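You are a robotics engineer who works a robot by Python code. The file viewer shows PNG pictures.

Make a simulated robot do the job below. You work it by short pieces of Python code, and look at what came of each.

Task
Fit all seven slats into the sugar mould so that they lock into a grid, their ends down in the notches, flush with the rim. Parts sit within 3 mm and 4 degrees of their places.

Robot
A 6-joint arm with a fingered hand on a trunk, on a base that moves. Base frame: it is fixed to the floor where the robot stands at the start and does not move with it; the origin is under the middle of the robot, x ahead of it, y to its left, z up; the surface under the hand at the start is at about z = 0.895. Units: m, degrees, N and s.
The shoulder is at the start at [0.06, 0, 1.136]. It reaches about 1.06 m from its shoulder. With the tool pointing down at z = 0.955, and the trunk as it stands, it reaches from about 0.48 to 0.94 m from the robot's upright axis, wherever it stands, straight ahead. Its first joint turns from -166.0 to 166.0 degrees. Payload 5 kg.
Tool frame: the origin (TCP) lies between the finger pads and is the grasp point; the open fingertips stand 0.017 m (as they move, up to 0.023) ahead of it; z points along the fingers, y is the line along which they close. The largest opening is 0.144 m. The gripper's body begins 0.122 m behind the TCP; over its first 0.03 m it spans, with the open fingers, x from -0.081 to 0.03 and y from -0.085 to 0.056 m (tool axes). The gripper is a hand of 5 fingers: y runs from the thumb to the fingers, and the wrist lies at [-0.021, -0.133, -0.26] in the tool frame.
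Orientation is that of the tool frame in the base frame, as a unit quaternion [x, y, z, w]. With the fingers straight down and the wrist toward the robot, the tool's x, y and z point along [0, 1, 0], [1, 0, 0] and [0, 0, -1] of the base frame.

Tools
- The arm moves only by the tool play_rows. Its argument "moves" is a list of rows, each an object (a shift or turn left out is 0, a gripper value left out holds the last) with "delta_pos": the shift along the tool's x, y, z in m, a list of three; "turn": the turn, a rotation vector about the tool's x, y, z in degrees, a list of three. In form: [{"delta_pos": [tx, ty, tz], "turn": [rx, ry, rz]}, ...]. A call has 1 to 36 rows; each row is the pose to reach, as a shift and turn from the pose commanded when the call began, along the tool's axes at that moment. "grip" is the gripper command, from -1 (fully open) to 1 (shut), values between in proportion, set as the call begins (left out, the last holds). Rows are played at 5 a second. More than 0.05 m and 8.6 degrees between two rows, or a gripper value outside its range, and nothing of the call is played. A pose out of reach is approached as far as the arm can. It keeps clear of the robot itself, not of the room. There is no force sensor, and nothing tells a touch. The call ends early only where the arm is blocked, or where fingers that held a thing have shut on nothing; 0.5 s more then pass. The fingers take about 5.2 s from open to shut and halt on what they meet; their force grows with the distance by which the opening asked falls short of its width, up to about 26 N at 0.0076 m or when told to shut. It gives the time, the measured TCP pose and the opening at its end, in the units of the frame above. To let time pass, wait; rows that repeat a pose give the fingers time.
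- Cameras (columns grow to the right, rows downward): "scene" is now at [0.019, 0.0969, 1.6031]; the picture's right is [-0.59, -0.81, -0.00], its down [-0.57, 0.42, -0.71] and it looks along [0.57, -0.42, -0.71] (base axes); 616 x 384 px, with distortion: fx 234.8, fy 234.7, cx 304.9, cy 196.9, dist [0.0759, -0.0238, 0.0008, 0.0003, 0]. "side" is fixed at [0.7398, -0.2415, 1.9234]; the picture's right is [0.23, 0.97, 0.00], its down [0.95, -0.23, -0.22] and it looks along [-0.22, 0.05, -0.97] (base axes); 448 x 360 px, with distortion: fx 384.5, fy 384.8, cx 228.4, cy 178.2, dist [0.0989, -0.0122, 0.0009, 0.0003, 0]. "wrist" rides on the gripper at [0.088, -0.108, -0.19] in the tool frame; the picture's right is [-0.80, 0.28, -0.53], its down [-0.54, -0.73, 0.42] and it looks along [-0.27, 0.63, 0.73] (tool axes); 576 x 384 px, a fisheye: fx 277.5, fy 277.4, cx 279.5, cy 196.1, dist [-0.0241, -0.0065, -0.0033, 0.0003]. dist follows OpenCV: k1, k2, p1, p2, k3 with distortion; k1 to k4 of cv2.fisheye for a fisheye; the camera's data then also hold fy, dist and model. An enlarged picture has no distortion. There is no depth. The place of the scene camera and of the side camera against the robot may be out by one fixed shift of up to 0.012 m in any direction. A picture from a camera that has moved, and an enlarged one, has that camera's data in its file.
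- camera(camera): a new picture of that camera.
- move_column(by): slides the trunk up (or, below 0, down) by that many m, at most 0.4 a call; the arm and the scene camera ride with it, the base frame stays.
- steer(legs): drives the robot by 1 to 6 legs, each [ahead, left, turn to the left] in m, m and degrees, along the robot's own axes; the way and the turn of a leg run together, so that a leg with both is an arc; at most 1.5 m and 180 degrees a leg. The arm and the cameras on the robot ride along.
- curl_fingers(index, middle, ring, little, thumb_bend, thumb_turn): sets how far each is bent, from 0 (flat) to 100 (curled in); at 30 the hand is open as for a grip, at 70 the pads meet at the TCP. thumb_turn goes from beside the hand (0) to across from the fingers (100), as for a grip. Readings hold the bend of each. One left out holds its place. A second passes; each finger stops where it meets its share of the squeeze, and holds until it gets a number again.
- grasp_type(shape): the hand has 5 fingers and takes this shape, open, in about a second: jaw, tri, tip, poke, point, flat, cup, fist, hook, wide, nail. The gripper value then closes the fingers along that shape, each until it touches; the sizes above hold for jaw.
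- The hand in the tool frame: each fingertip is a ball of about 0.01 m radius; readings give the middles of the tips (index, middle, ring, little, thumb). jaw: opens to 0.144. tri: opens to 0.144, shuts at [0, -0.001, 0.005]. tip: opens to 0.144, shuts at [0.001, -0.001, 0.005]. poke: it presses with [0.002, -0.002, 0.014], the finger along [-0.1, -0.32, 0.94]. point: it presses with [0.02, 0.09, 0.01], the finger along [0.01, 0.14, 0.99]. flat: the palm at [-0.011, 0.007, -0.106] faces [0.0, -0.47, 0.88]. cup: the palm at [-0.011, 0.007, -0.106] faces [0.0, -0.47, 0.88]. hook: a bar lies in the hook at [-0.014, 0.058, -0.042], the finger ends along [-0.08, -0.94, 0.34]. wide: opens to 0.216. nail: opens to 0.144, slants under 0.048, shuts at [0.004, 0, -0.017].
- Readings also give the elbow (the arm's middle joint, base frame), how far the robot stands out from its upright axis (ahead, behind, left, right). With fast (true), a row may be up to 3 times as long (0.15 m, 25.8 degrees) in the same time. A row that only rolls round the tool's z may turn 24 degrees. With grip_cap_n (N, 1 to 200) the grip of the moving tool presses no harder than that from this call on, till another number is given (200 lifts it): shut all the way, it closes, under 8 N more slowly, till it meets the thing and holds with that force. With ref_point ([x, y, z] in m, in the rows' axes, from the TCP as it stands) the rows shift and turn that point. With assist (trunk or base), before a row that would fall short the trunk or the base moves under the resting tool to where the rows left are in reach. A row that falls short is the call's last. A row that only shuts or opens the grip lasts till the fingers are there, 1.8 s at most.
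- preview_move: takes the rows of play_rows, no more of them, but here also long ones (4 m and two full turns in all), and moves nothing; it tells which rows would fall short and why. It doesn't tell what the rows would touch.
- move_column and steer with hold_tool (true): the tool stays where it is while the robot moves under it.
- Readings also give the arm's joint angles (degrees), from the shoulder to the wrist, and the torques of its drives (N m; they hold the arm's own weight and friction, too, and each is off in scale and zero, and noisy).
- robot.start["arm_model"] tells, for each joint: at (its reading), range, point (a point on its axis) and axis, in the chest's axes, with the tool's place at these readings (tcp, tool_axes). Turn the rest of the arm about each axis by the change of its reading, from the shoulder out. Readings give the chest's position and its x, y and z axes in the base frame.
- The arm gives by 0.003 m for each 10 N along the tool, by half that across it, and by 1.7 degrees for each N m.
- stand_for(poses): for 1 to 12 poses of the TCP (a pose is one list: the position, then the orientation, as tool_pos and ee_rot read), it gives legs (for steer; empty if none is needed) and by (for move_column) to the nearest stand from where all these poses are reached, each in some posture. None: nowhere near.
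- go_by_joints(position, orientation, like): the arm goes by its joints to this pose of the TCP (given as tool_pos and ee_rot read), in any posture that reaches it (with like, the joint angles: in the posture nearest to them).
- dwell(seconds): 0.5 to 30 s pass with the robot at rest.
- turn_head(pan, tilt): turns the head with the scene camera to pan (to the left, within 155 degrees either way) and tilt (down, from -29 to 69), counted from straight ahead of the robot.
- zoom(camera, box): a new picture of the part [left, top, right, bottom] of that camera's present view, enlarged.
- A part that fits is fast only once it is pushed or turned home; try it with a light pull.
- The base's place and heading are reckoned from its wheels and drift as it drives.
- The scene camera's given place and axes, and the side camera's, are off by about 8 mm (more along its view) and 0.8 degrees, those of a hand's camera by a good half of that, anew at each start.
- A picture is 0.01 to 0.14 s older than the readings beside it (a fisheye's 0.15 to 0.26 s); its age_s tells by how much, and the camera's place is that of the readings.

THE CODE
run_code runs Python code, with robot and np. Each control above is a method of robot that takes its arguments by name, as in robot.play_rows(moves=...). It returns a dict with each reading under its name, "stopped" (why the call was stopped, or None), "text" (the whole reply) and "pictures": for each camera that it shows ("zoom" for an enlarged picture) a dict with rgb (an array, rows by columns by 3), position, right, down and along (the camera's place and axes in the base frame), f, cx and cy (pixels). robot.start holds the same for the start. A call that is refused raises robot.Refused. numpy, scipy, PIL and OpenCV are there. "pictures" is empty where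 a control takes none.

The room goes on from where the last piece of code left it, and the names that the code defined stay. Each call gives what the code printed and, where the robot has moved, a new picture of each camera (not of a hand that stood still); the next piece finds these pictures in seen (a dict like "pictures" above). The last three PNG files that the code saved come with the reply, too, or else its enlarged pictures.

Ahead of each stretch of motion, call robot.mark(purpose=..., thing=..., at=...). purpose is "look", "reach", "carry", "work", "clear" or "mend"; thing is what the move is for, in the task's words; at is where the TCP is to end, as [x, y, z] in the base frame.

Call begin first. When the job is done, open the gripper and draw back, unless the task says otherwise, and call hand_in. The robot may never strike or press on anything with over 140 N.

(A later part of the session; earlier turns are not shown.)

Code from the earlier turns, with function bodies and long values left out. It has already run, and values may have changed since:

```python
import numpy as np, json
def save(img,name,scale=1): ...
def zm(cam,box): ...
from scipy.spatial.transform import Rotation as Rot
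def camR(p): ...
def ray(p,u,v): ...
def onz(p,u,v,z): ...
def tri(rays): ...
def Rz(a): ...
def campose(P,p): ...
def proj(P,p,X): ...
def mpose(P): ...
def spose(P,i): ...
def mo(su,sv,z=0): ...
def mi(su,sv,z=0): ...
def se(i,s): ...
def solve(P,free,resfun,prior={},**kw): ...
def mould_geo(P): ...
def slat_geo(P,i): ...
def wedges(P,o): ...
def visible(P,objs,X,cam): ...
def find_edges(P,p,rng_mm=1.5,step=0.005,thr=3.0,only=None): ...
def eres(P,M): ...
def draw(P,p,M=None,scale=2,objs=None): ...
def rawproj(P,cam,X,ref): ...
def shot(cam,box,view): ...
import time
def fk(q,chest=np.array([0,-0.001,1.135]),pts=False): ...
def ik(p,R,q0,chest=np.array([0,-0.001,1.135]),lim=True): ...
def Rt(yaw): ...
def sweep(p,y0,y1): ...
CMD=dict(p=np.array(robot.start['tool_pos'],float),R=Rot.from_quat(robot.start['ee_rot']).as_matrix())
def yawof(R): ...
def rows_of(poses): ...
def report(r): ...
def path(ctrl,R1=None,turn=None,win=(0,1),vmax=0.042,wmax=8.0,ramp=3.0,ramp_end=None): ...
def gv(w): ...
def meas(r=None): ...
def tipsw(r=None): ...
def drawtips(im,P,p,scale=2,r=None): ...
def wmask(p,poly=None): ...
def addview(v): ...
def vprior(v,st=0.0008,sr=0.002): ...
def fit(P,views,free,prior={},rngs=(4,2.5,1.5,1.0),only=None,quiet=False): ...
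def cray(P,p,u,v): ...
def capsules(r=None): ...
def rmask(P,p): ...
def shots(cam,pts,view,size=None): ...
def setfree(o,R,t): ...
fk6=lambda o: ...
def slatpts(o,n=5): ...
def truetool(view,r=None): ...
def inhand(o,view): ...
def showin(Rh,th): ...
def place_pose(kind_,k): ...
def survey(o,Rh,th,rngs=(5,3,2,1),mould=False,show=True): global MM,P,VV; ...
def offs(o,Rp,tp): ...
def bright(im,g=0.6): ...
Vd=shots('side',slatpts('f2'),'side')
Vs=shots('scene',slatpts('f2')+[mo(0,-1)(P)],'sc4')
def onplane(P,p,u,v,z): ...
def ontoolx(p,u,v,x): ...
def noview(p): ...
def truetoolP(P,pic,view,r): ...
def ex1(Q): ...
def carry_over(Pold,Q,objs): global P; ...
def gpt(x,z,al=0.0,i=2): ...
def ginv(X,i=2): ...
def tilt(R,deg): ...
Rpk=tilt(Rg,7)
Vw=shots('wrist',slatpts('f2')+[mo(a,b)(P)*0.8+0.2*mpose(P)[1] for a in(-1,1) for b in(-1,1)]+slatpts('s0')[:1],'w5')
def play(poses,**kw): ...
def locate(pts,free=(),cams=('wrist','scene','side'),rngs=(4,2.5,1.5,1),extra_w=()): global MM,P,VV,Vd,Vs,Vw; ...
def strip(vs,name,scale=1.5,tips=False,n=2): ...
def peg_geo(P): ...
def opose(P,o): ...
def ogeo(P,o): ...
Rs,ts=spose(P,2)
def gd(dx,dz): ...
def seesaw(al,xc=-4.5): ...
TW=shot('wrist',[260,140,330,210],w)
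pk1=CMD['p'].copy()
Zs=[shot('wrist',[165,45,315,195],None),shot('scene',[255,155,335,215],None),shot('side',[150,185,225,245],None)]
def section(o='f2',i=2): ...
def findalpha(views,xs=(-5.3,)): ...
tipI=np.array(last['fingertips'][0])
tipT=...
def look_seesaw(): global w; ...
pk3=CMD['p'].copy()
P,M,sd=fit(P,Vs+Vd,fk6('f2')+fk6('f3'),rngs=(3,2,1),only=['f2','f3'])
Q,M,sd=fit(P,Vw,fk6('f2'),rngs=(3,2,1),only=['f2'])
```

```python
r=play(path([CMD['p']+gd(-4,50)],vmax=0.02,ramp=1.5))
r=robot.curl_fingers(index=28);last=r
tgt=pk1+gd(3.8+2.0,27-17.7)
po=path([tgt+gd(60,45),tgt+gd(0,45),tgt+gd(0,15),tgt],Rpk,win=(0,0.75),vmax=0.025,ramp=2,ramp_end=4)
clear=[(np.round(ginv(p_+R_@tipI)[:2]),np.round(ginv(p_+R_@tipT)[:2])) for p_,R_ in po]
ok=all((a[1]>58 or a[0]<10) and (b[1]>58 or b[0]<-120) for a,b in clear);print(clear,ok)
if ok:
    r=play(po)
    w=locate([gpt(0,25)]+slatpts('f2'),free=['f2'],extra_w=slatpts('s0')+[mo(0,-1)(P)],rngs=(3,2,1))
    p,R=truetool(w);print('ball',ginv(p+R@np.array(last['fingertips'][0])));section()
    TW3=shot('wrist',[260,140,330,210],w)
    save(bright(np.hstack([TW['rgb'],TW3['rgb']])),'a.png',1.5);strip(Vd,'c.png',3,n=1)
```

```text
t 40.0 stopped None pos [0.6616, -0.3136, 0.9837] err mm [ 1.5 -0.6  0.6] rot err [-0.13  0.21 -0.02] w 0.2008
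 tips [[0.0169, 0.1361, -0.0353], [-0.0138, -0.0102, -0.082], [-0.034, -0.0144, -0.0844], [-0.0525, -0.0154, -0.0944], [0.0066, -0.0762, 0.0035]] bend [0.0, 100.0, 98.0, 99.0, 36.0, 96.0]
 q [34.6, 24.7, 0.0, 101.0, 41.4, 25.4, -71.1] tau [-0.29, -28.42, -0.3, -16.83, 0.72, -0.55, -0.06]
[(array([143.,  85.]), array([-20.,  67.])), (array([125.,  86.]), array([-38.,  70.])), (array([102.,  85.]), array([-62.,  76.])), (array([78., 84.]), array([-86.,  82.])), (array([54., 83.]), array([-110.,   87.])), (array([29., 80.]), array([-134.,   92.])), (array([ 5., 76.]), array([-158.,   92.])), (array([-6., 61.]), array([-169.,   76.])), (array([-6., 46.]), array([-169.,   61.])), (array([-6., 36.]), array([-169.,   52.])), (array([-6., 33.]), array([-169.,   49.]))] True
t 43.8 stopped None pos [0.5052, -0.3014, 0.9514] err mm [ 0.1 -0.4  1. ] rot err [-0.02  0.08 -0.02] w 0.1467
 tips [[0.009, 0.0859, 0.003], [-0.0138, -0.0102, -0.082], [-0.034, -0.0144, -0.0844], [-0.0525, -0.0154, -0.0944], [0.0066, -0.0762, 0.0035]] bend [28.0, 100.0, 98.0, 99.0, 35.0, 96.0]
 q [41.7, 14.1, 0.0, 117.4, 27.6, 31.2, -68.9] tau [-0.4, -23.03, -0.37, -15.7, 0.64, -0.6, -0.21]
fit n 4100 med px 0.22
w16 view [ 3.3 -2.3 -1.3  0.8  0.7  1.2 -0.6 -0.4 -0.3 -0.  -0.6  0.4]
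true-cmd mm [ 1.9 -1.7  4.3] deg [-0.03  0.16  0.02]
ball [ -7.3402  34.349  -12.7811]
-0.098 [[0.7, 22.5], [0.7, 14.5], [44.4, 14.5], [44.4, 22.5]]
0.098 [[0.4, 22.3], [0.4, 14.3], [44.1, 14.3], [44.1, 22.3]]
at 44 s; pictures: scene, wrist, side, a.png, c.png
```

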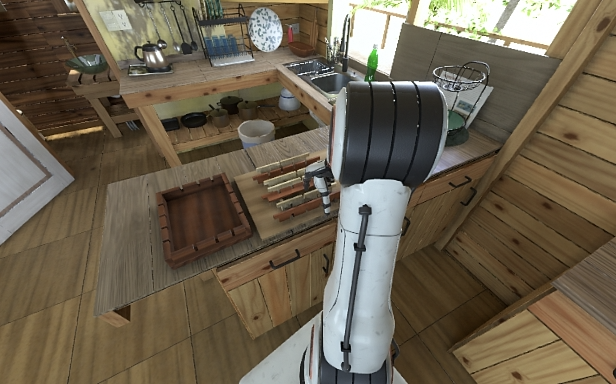

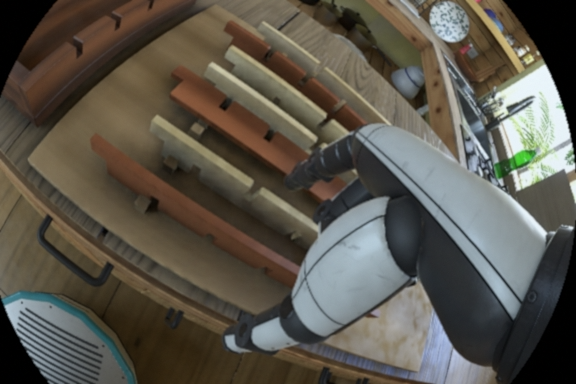

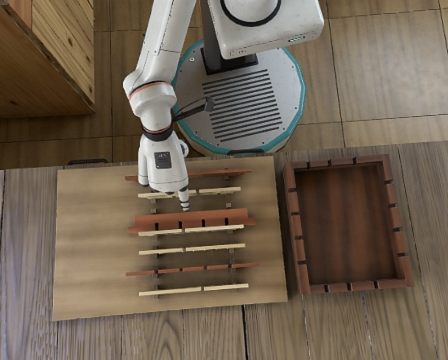

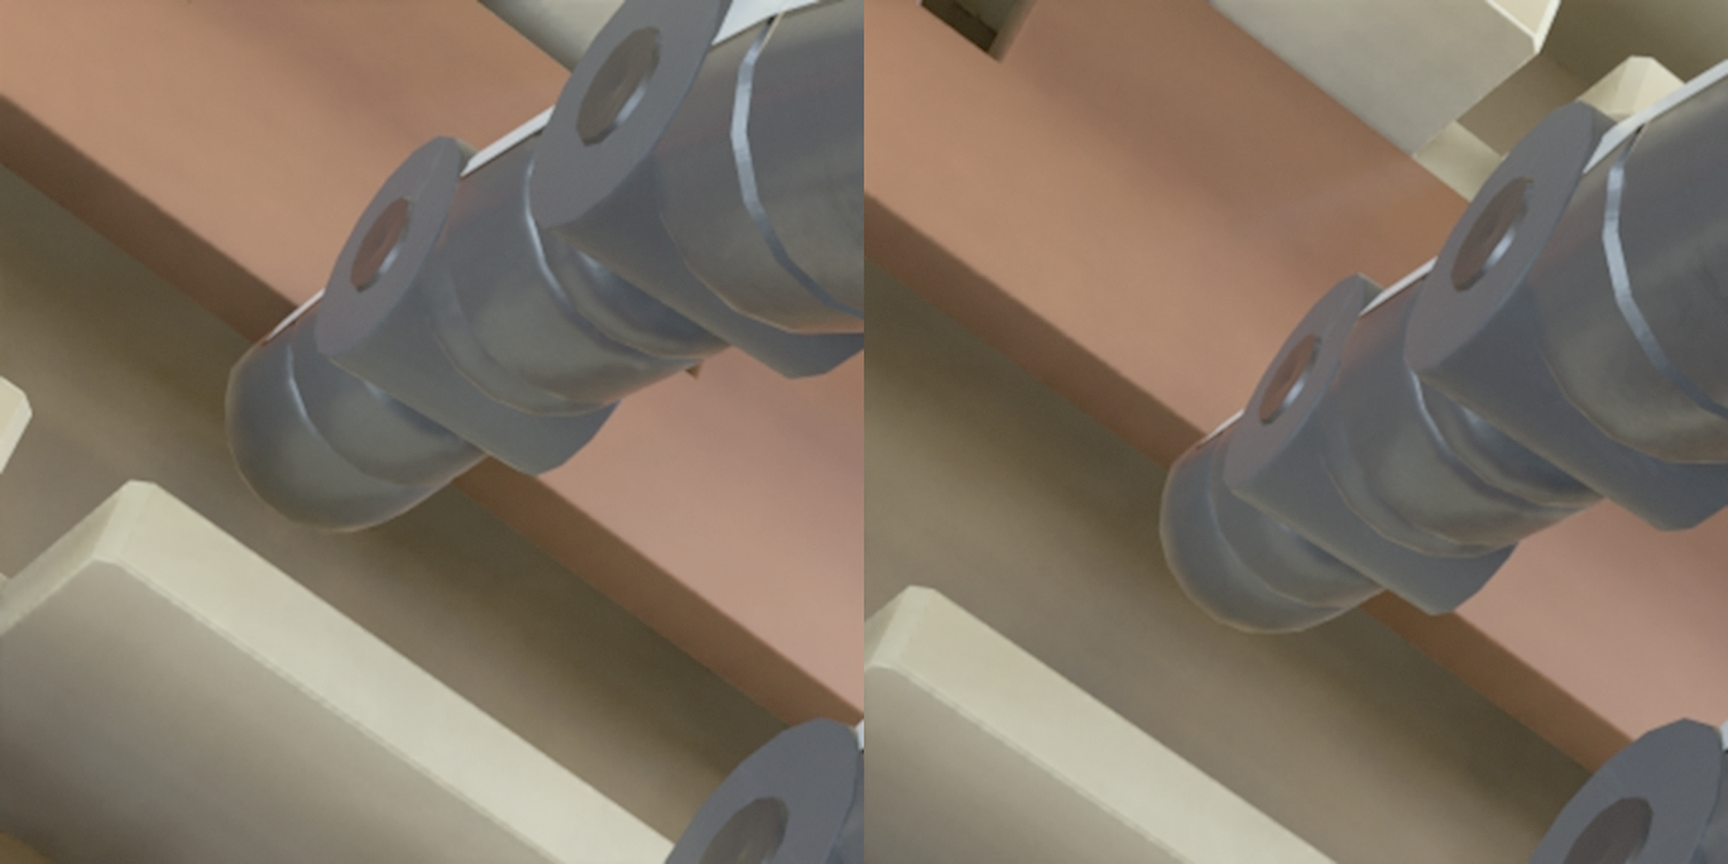

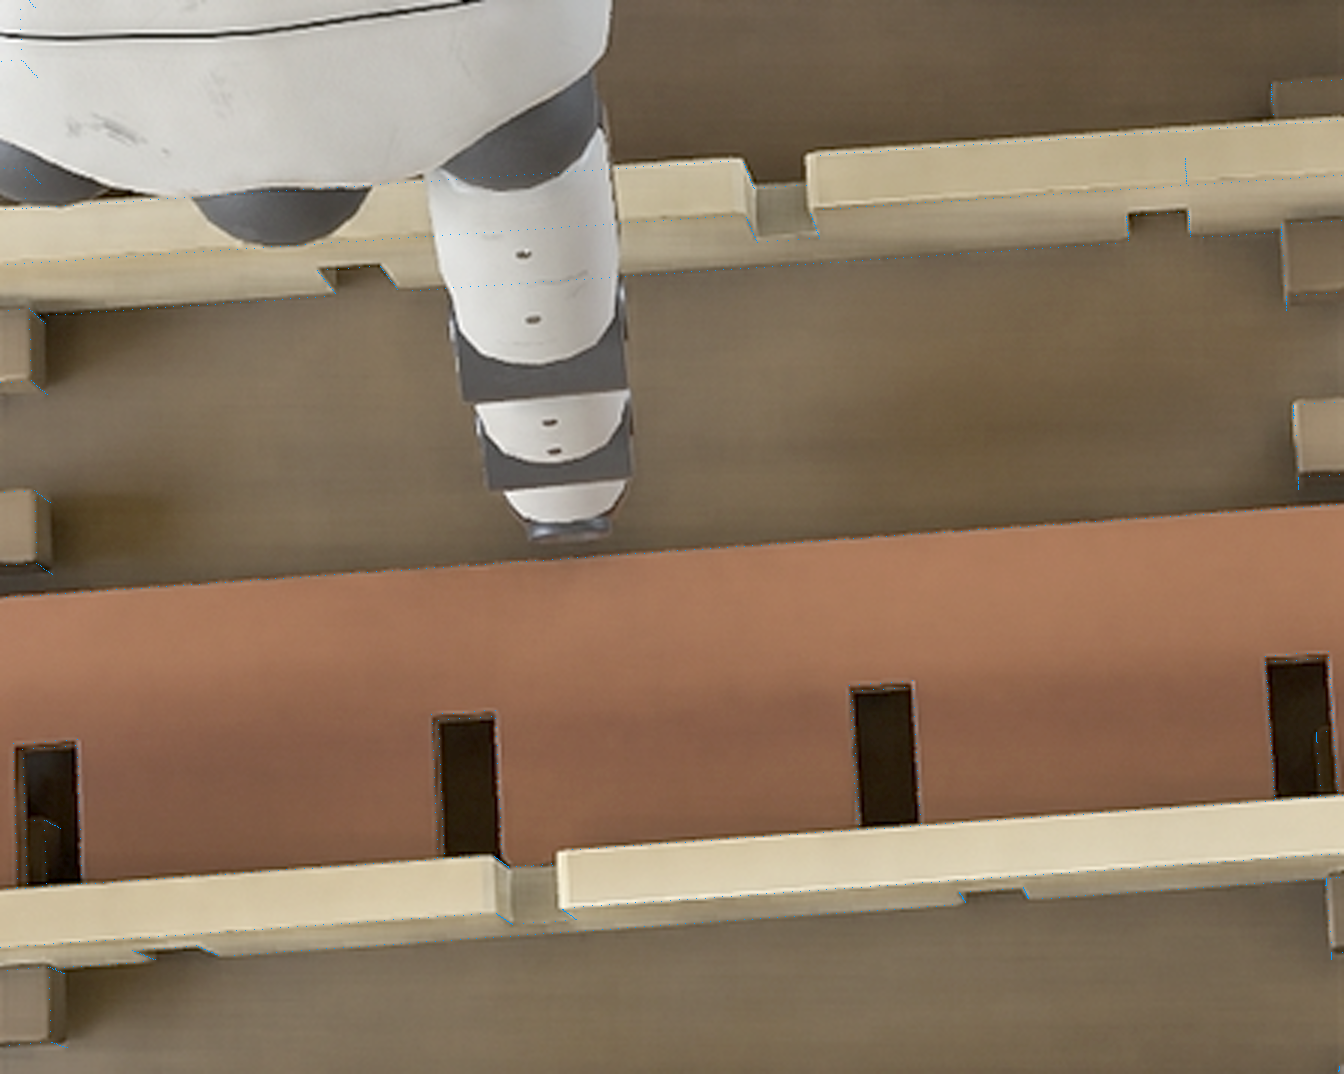

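```python
Zn=[shot('scene',[255,155,335,215],None),shot('side',[150,185,225,245],None)]
a=np.hstack([Zs[1]['rgb'][140:270,310:420],Zn[0]['rgb'][140:270,310:420]]);save(bright(a),'a.png',7)
b=np.hstack([Zs[2]['rgb'][90:190,170:290],Zn[1]['rgb'][90:190,170:290]]);save(bright(b),'b.png',7)
for p_ in (Zs[1],Zs[2]):
    X0=gpt(-5,25);print([(proj(P,p_,X0+d)-proj(P,p_,X0))[0]*7 for d in(gd(1,0),gd(0,1),Rs[:,0]*.001)])
```

```text
[array([-4.8469, -6.6615]), array([-0.2339, -7.8742]), array([-9.7464,  3.5042])]
[array([ 0.7913, 16.0425]), array([-1.405 , -2.1814]), array([16.1667, -1.1014])]
at 44 s; pictures: a.png, b.png
```

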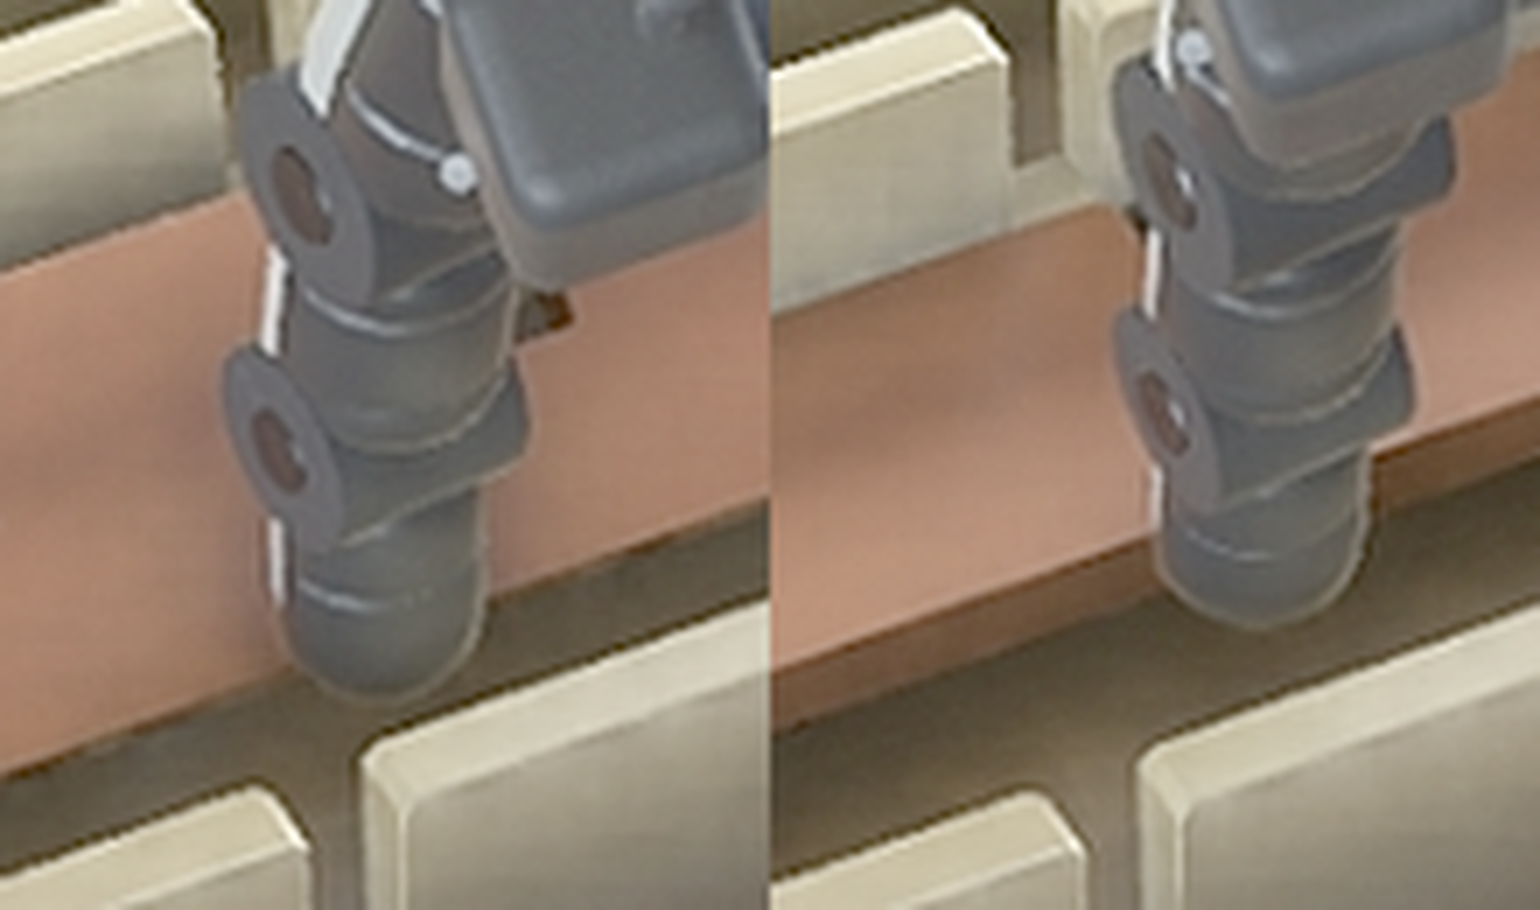

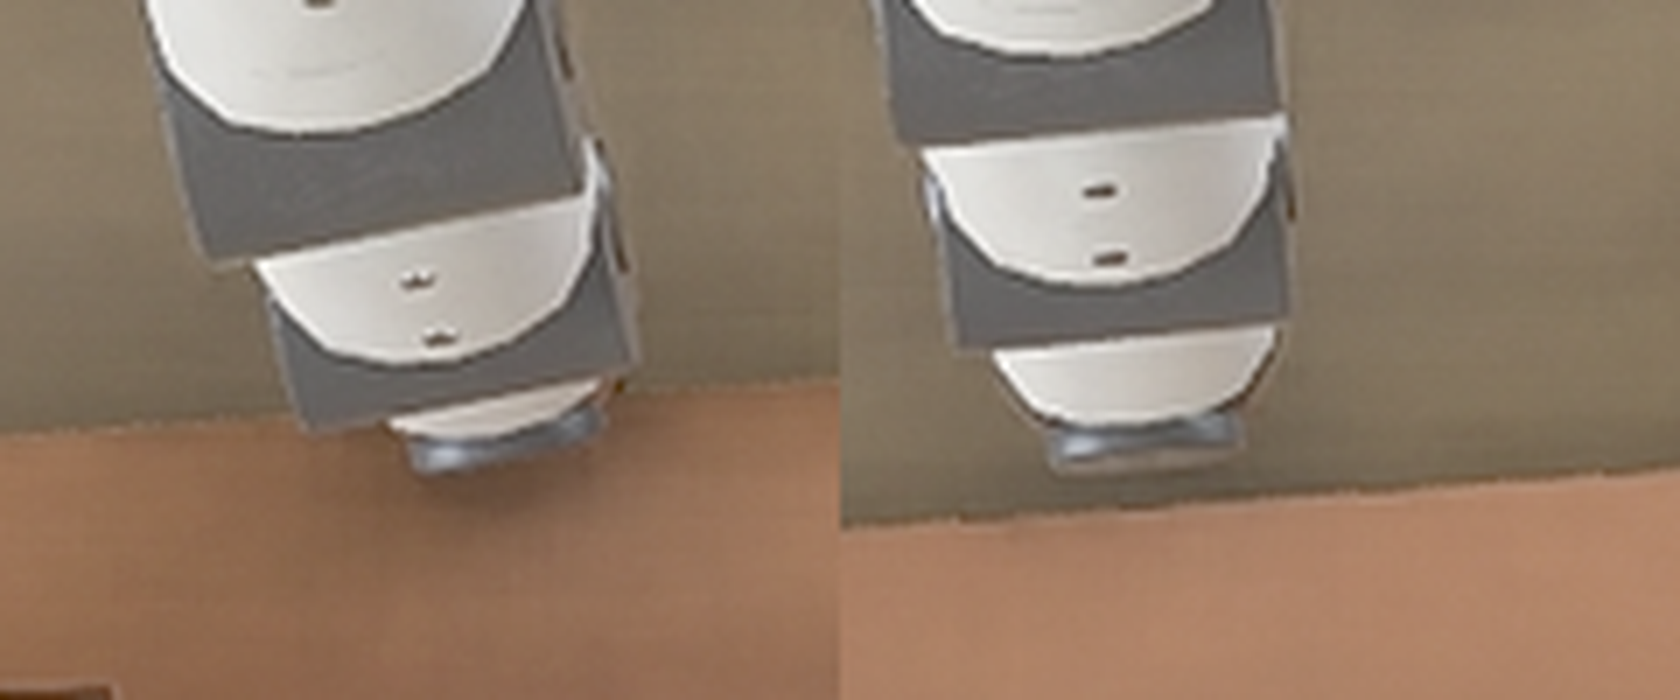

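```python
pk4=CMD['p']-gd(-3.0,24.9)
def nail(x,z,al=10): return (pk4+gd(x,z)+Rs[:,0]*al/1000,CMD['R'])
def pol(R_,a): return 5.2+R_*np.cos(np.radians(a)),14+R_*np.sin(np.radians(a))
r=play([nail(-1.5,26.2,4),nail(1.2,26.2,9),nail(1.9,24.8),nail(1.8,23.0),nail(*pol(9.1,120)),nail(*pol(9.0,130)),nail(*pol(8.9,140))])
def look_nail():
    global w,Zn
    best=None;views=shots('scene',slatpts('f2')[:1],None)+shots('side',slatpts('f2')[:2],None)
    for al in range(0,91,3):
        for l in (4.5,6.5,8.5,13.5):
            a=np.radians(al);top=np.array([5.2,14])+(43.7-l)*np.array([np.cos(a),np.sin(a)])+4*np.array([-np.sin(a),np.cos(a)])
            setfree('f2',Rs@Rot.from_rotvec([np.pi/2-a,0,0]).as_matrix(),gpt(*top))
            sc=sum(m['w'].sum() for p in views for m in find_edges(P,p,1.0,only=['f2']))
            if best is None or sc>best[0]: best=(sc,al,l,opose(P,'f2'))
    setfree('f2',*best[3]);print(best[:3])
    w=locate([gpt(0,25)]+slatpts('f2'),free=['f2'],extra_w=slatpts('s0')+[mo(0,-1)(P)],rngs=(3,2,1))
    p,R=truetool(w);print('ball',ginv(p+R@np.array(last['fingertips'][0])));offs('f2',*spose(P,2));section()
    Zn=[shot('scene',[255,155,335,215],None),shot('side',[150,185,225,245],None)]
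    strip(Vw,'a.png',1.5);strip(Vd,'c.png',3,n=1)
look_nail()
```

```text
t 45.6 stopped None pos [0.5071, -0.2899, 0.9449] err mm [-1.   1.5 -0.4] rot err [-0.02  0.08 -0.02] w 0.1446
 tips [[0.0092, 0.0846, 0.0039], [-0.0138, -0.0102, -0.082], [-0.034, -0.0144, -0.0844], [-0.0525, -0.0154, -0.0944], [0.0066, -0.0762, 0.0035]] bend [29.0, 100.0, 98.0, 99.0, 35.0, 96.0]
 q [40.4, 14.2, 0.0, 118.4, 28.6, 29.5, -68.2] tau [-0.39, -22.09, -1.1, -15.47, 0.55, -0.39, -0.14]
(np.float64(245.78638778237206), 0, 4.5)
fit n 3907 med px 0.24
w17 view [ 1.8  0.3 -0.6 -0.1  0.9 -0.3 -0.8 -0.4 -0.3  0.  -0.7  0.5]
true-cmd mm [-1.3  0.2  0.8] deg [ 0.03  0.09 -0.02]
ball [-10.7931  25.0654  -1.2127]
f2 off mm (along, across, up) [ -0.03 -43.72 -25.11] deg (roll,pitch,yaw) [89.91  0.16 -0.01]
-0.098 [[0.2, 22.7], [0.2, 14.7], [43.9, 14.7], [43.9, 22.7]]
0.098 [[-0.1, 22.3], [-0.1, 14.3], [43.6, 14.4], [43.6, 22.4]]
at 46 s; pictures: scene, wrist, side, a.png, c.png
```

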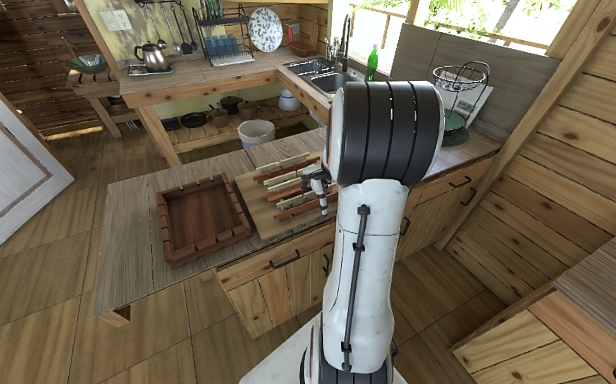

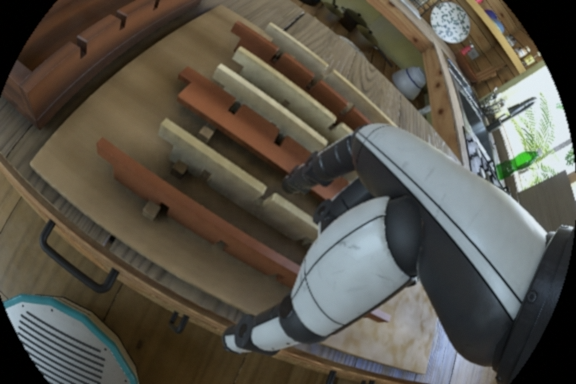

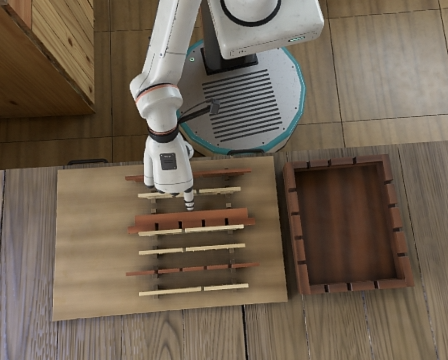

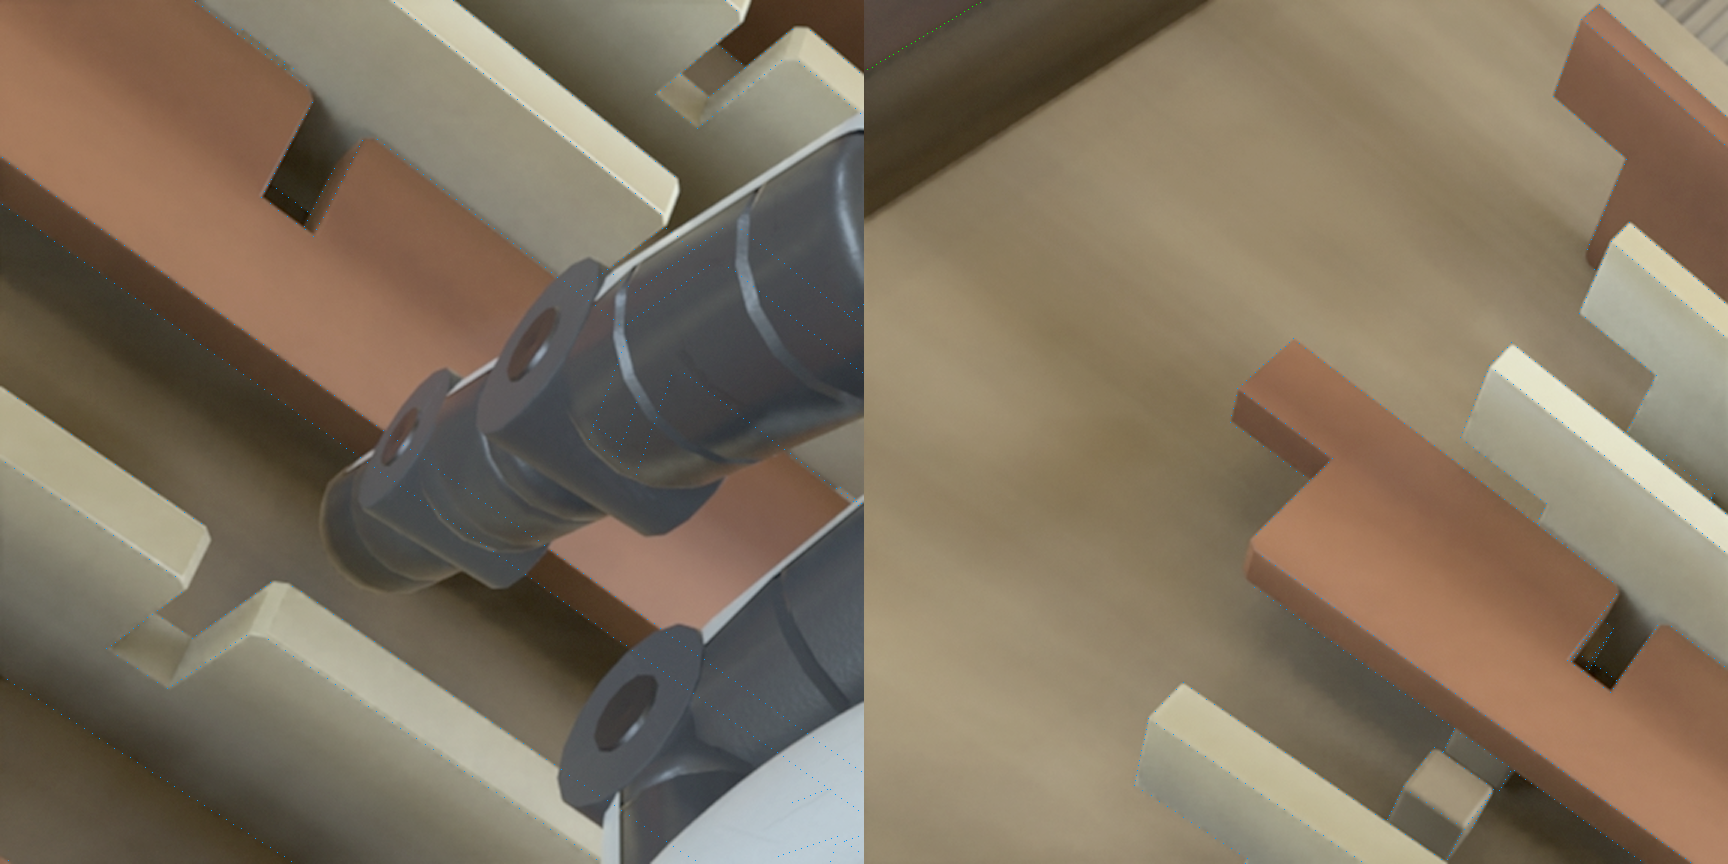

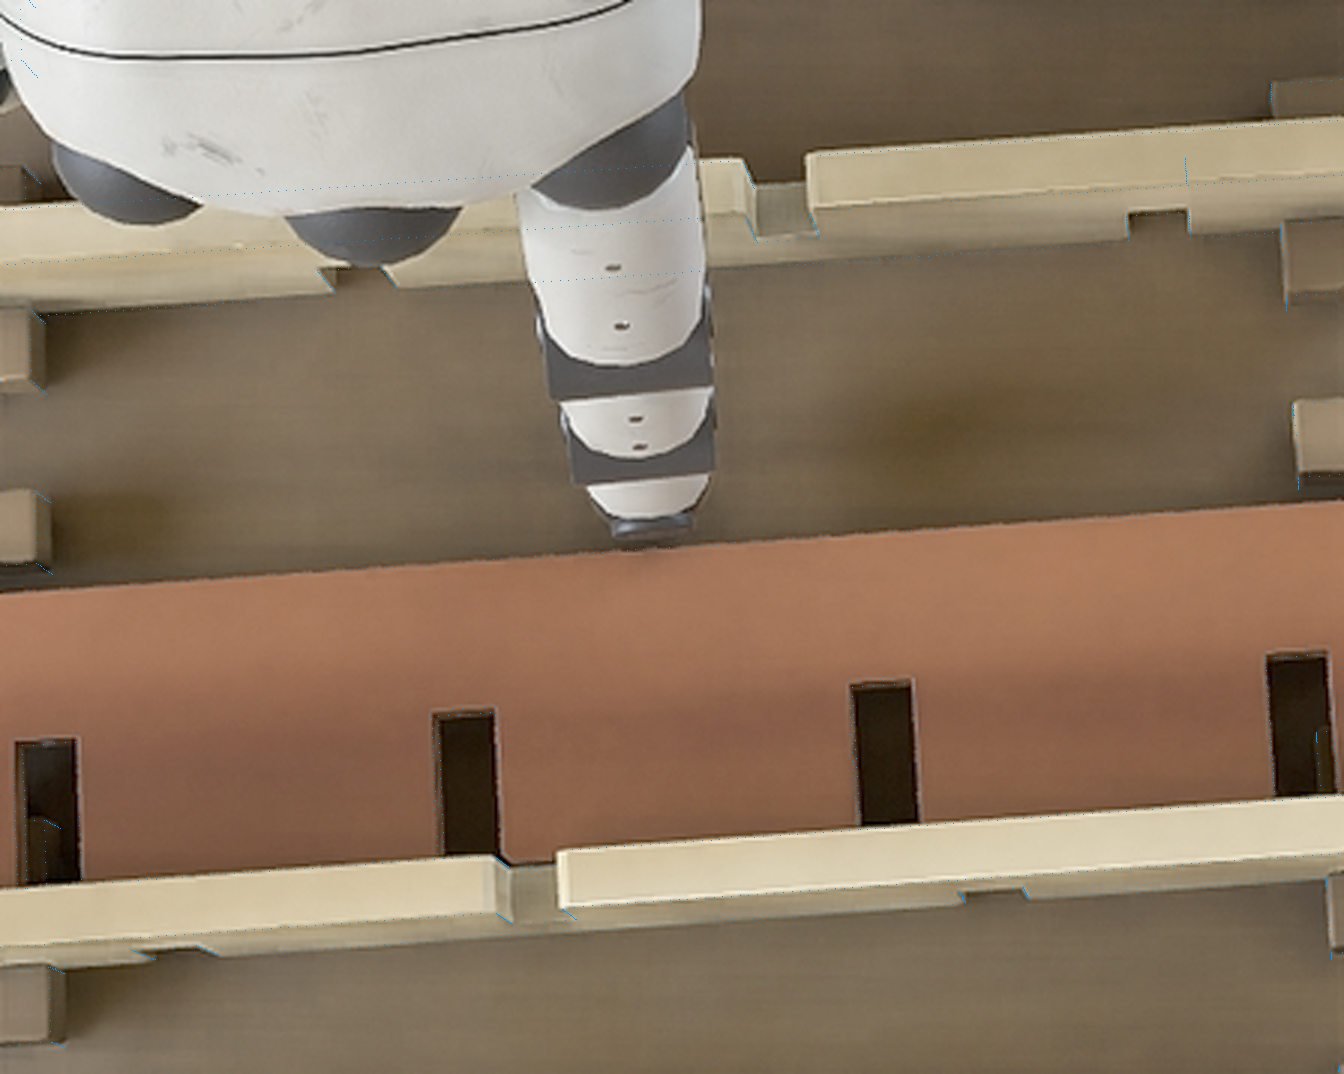

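```python
def simulate(pathpts,n=300,seed=0,l0=5.15,T_row=0.2):
    rg=np.random.default_rng(seed);U=lambda a,b:rg.uniform(a,b,n)
    m=U(0.05,0.085);I=m*166e-6;muw=U(0.25,1.0);mun=U(0.3,1.2);cs=U(0.4,1.4)*1e-3;ex=U(-1.3,1.3)*1e-3;ez=U(-1,1)*1e-3;rho=U(0.6,1.6)*1e-3;gw=U(5.1,5.5)*1e-3
    u=np.array([0.94,0.33]);C=cs[:,None,None]*np.outer(u,u)+np.diag([0.17e-3,0.37e-3]);K=np.linalg.inv(C)
    h,t=0.02185,0.004
    c=np.c_[gw-l0*1e-3+h,np.full(n,0.018)];a=np.zeros(n);v=np.zeros((n,2));om=np.zeros(n)
    pp=np.array(pathpts)*1e-3;off=np.c_[ex,ez+rho-0.0012];f=pp[0]+off;fv=np.zeros((n,2));mf=0.03
    dt=1e-4;kc=4e4;cc=15.;S=np.zeros((12,n));N=int((len(pp)-1+1.5)*T_row/dt);fmax=np.zeros(n)
    for it in range(N):
        s_=min(it*dt/T_row,len(pp)-1-1e-9);k=int(s_);cmd=pp[k]+(pp[k+1]-pp[k])*(s_-k)+off
        e1=np.c_[np.cos(a),np.sin(a)];e2=np.c_[-e1[:,1],e1[:,0]]
        F=np.c_[np.zeros(n),-m*9.81];Mo=np.zeros(n);Ff=np.einsum('nij,nj->ni',K,cmd-f)-25*fv
        def con(j,pt,nn,pen,mu,vo=0):
            r=pt-c;vr=v+om[:,None]*np.c_[-r[:,1],r[:,0]]-vo;tt=np.c_[-nn[:,1],nn[:,0]]
            fn=np.where(pen>0,np.maximum(0,kc*pen-cc*(vr*nn).sum(1)),0);vt=(vr*tt).sum(1)
            S[j]=np.clip(S[j]-kc*vt*dt,-mu*fn,mu*fn);ft=np.clip(S[j]-cc*vt,-mu*fn,mu*fn)
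            ff=fn[:,None]*nn+ft[:,None]*tt;F[:]+=ff;Mo[:]+=r[:,0]*ff[:,1]-r[:,1]*ff[:,0];return ff
        def ptbox(j,p,rad,mu,vo=0):
            d=p-c;x=(d*e1).sum(1);y=(d*e2).sum(1);qx=np.clip(x,-h+3e-4,h-3e-4);qy=np.clip(y,-t+3e-4,t-3e-4)
            dx,dy=x-qx,y-qy;ds=np.hypot(dx,dy)+1e-12;nn=-(dx[:,None]*e1+dy[:,None]*e2)/ds[:,None]
            return con(j,p+nn*(ds-3e-4)[:,None],nn,rad+3e-4-ds,mu,vo)
        ff=ptbox(0,f,rho,mun,fv);Ff-=ff;fmax=np.maximum(fmax,np.hypot(*ff.T))
        rr=3e-4
        ptbox(1,np.c_[gw+rr,np.full(n,0.014-rr)],rr,muw);ptbox(2,np.c_[-gw-rr,np.full(n,0.014-rr)],rr,muw);ptbox(3,np.tile([0.04,0.014-rr],(n,1)),rr,muw)
        A_=c-h*e1+t*e2;B_=c-h*e1-t*e2;X_=np.tile([1.,0],(n,1));Z_=np.tile([0,1.],(n,1))
        con(4,A_,X_,np.where((A_[:,1]<0.0137)&(A_[:,0]>-gw-0.001),-gw-A_[:,0],-1),muw);con(5,B_,-X_,np.where((B_[:,1]<0.0134)&(B_[:,0]<gw+0.001),B_[:,0]-gw,-1),muw)
        con(6,A_,Z_,-A_[:,1],muw);con(7,B_,Z_,-B_[:,1],muw)
        v+=F/m[:,None]*dt;om+=Mo/I*dt;c+=v*dt;a+=om*dt;fv+=Ff/mf*dt;f+=fv*dt
    al=np.degrees(a);return al,dict(muw=muw,mun=mun,cs=cs,ex=ex,ez=ez,fmax=fmax,cz=c[:,1])
t0=time.time()
for name,pp in dict(old=[(1.9,24.8),(1.8,23),pol(9.1,120),pol(9,130),pol(8.9,140)],
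  A=[(4.3,24.5),(4.3,23),(2.5,20.8),(0.8,20.2),(0.2,19),(0,17.5),(0,15.5),(0,13)],
  B=[(4.8,24.5),(4.8,23),(3.5,20),(1.8,19.2),(1.2,18),(1,16.5),(1,15),(0.5,13)]).items():
    al,d=simulate(pp,n=200)
    print(name,'flat',(al<5).mean(),'mid',((al>=5)&(al<70)).mean(),'up',((al>=70)&(al<110)).mean(),'over',(al>=110).mean(),'F',np.median(d['fmax']).round(1),round(time.time()-t0))
    if name!='old': print({k:np.round([np.mean(x[al>=70]),np.mean(x[al<70])],4).tolist() for k,x in d.items()},np.round(np.sort(al[(al>5)&(al<70)])))
```

```text
old flat 0.04 mid 0.96 up 0.0 over 0.0 F 2.6 9
A flat 0.07 mid 0.0 up 0.9 over 0.03 F 6.2 23
{'muw': [0.6395, 0.6653], 'mun': [0.7677, 0.7032], 'cs': [0.0009, 0.0013], 'ex': [-0.0, 0.001], 'ez': [-0.0, -0.0001], 'fmax': [6.3438, 20.7652], 'cz': [0.029, 0.0177]} []
B flat 0.4 mid 0.0 up 0.6 over 0.0 F 11.0 36
{'muw': [0.6433, 0.6383], 'mun': [0.7764, 0.7434], 'cs': [0.0007, 0.0011], 'ex': [-0.0003, 0.0005], 'ez': [-0.0, -0.0], 'fmax': [8.8484, 20.5889], 'cz': [0.0291, 0.0177]} []
at 46 s; pictures: none, as the robot has not moved
```

```python
pk4=CMD['p']-gd(-2.4,19.3)-Rs[:,0]*0.010
r=play([nail(-2.6,23),nail(-0.5,26.5),nail(3.0,26.5),nail(4.2,24.8),nail(4.2,23),nail(3.3,21.7),nail(2.3,20.8),nail(0.8,20.2)])
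look_nail()
```

```text
t 47.7 stopped None pos [0.512, -0.2921, 0.9463] err mm [ 0.7 -0.2  0.1] rot err [ 0.05 -0.   -0.03] w 0.1433
 tips [[0.0082, 0.0838, 0.004], [-0.0138, -0.0102, -0.082], [-0.034, -0.0144, -0.0844], [-0.0525, -0.0154, -0.0944], [0.0066, -0.0762, 0.0035]] bend [29.0, 100.0, 98.0, 99.0, 35.0, 96.0]
 q [40.3, 14.4, 0.0, 117.8, 28.3, 29.8, -67.8] tau [-0.87, -21.9, -0.68, -16.07, 0.73, -0.52, -0.19]
(np.float64(276.74678257878486), 0, 8.5)
fit n 3886 med px 0.27
w18 view [-0.6 -0.1 -0.7 -1.6 -1.   0.  -0.7 -0.5 -0.2  0.1 -0.6  0.4]
true-cmd mm [0.7 0.5 0.6] deg [ 0.02 -0.1  -0.  ]
ball [-6.4757 26.039  -1.5992]
f2 off mm (along, across, up) [ -0.1  -40.98 -25.19] deg (roll,pitch,yaw) [89.86  0.13  0.06]
-0.098 [[-2.5, 22.5], [-2.5, 14.5], [41.2, 14.6], [41.2, 22.6]]
0.098 [[-2.9, 22.3], [-2.9, 14.3], [40.8, 14.4], [40.8, 22.4]]
at 48 s; pictures: scene, wrist, side, a.png, c.png
```

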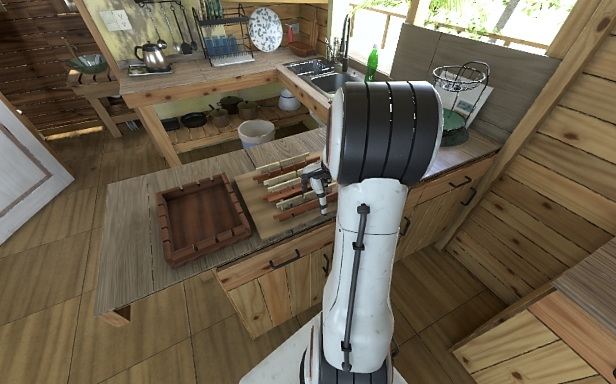

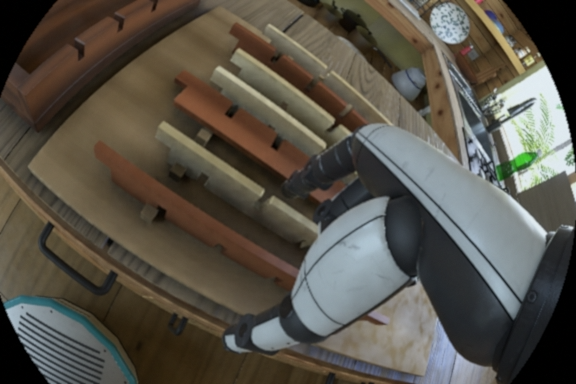

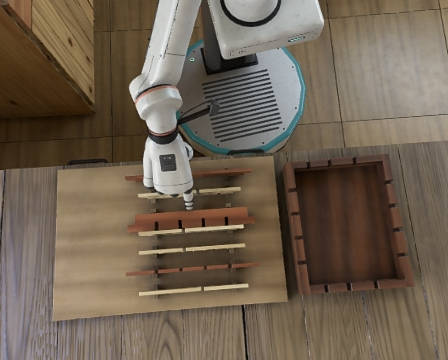

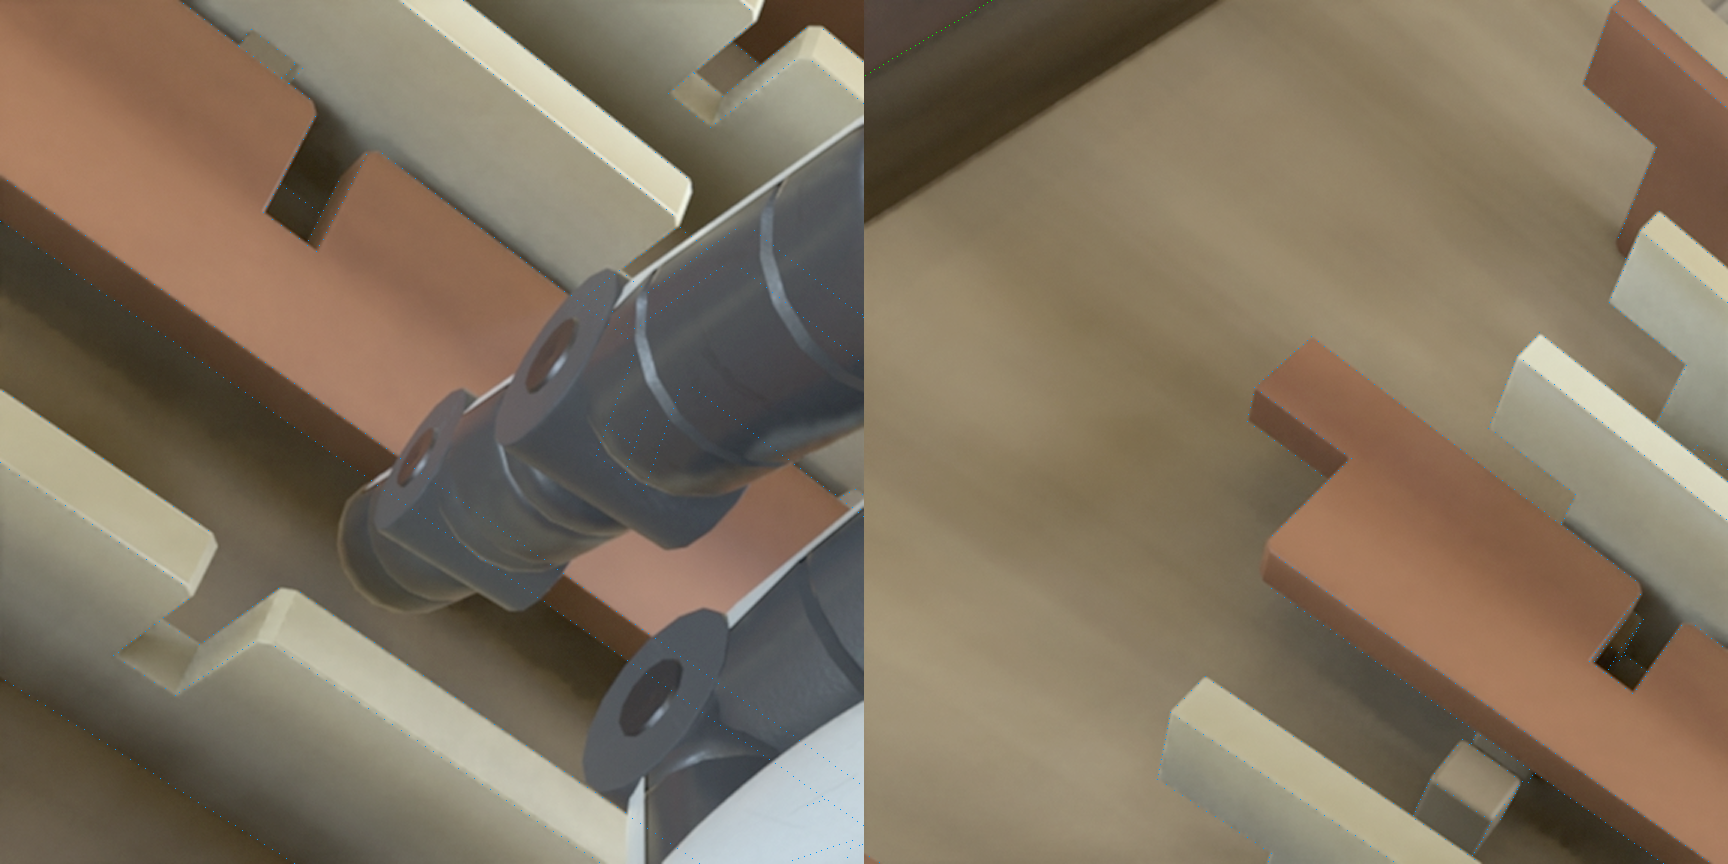

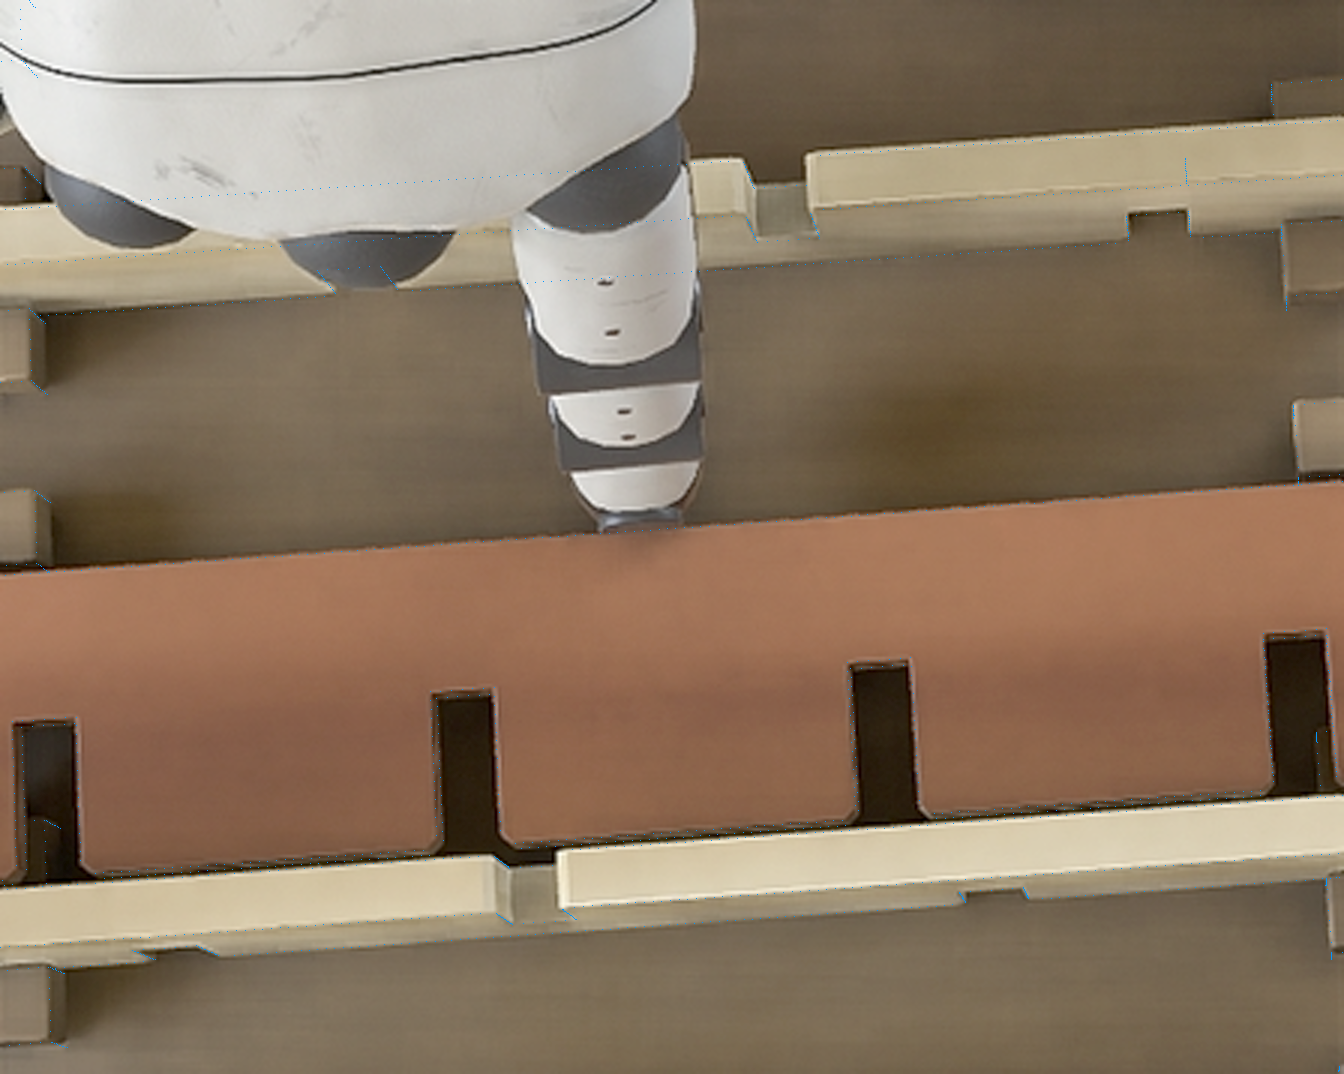

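```python
robot.mark(purpose='mend',thing='fallen long slat: drag it to the wider gap and tip it up',at=nail(-27,14)[0].tolist())
r=play([nail(0,24.5),nail(3,29.5),nail(14,31),nail(25,29.5),nail(29,26),nail(29,23),nail(27,22.3),nail(22,22.3),nail(16,22.3),nail(11,22.3),nail(8,22.3)])
def look_flat(xs):
    global w
    best=None;views=shots('scene',slatpts('f2')[:1],None)+shots('side',slatpts('f2')[:2],None)
    for x in xs:
        for ya in np.arange(-4,4.1,0.8):
            setfree('f2',Rz(np.radians(ya))@Rs@Rot.from_rotvec([np.pi/2,0,0]).as_matrix(),gpt(x+43.7,18.3,ya*0.38))
            sc=sum(m['w'].sum() for p in views for m in find_edges(P,p,1.3,only=['f2']))
            if best is None or sc>best[0]: best=(sc,x,ya,opose(P,'f2'))
    setfree('f2',*best[3]);print(best[:3])
    w=locate([gpt(-10,25)]+slatpts('f2'),free=['f2'],extra_w=slatpts('s0')+[mo(0,-1)(P)],rngs=(3,2,1))
    p,R=truetool(w);print('ball',ginv(p+R@np.array(last['fingertips'][0])));offs('f2',*spose(P,2));section()
    strip(Vw,'a.png',1.5);strip(Vd,'c.png',3,n=1)
look_flat(np.arange(-30,0,2))
```

```text
t 50.4 stopped None pos [0.5188, -0.2925, 0.9486] err mm [0.4 0.6 0.3] rot err [-0.02  0.08 -0.02] w 0.1462
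 tips [[0.0094, 0.0854, 0.0023], [-0.0138, -0.0102, -0.082], [-0.034, -0.0144, -0.0844], [-0.0525, -0.0154, -0.0944], [0.0066, -0.0745, 0.0038]] bend [29.0, 100.0, 98.0, 99.0, 35.0, 96.0]
 q [39.8, 15.0, 0.0, 116.6, 27.0, 30.0, -66.2] tau [-0.24, -22.88, -0.89, -16.19, 0.5, -0.55, -0.03]
(np.float64(115.39514837949451), np.int64(-30), np.float64(-0.8000000000000007))
fit n 925 med px 0.44
w19 view [ 0.9  1.4 -0.6  0.5 -1.6 -3.9  0.  -0.  -0.2  0.4 -0.1 -0.7]
true-cmd mm [-1.  -0.7  0.9] deg [ 0.   -0.01 -0.25]
ball [ 1.0961 29.7788 -2.1934]
f2 off mm (along, across, up) [ -2.68 -13.67 -26.33] deg (roll,pitch,yaw) [97.6  -0.61 -0.34]
-0.098 [[-30.1, 26.9], [-31.2, 18.9], [12.1, 13.2], [13.2, 21.1]]
0.098 [[-28.1, 27.3], [-29.1, 19.4], [14.2, 13.6], [15.2, 21.5]]
at 50 s; pictures: scene, wrist, side, a.png, c.png
```

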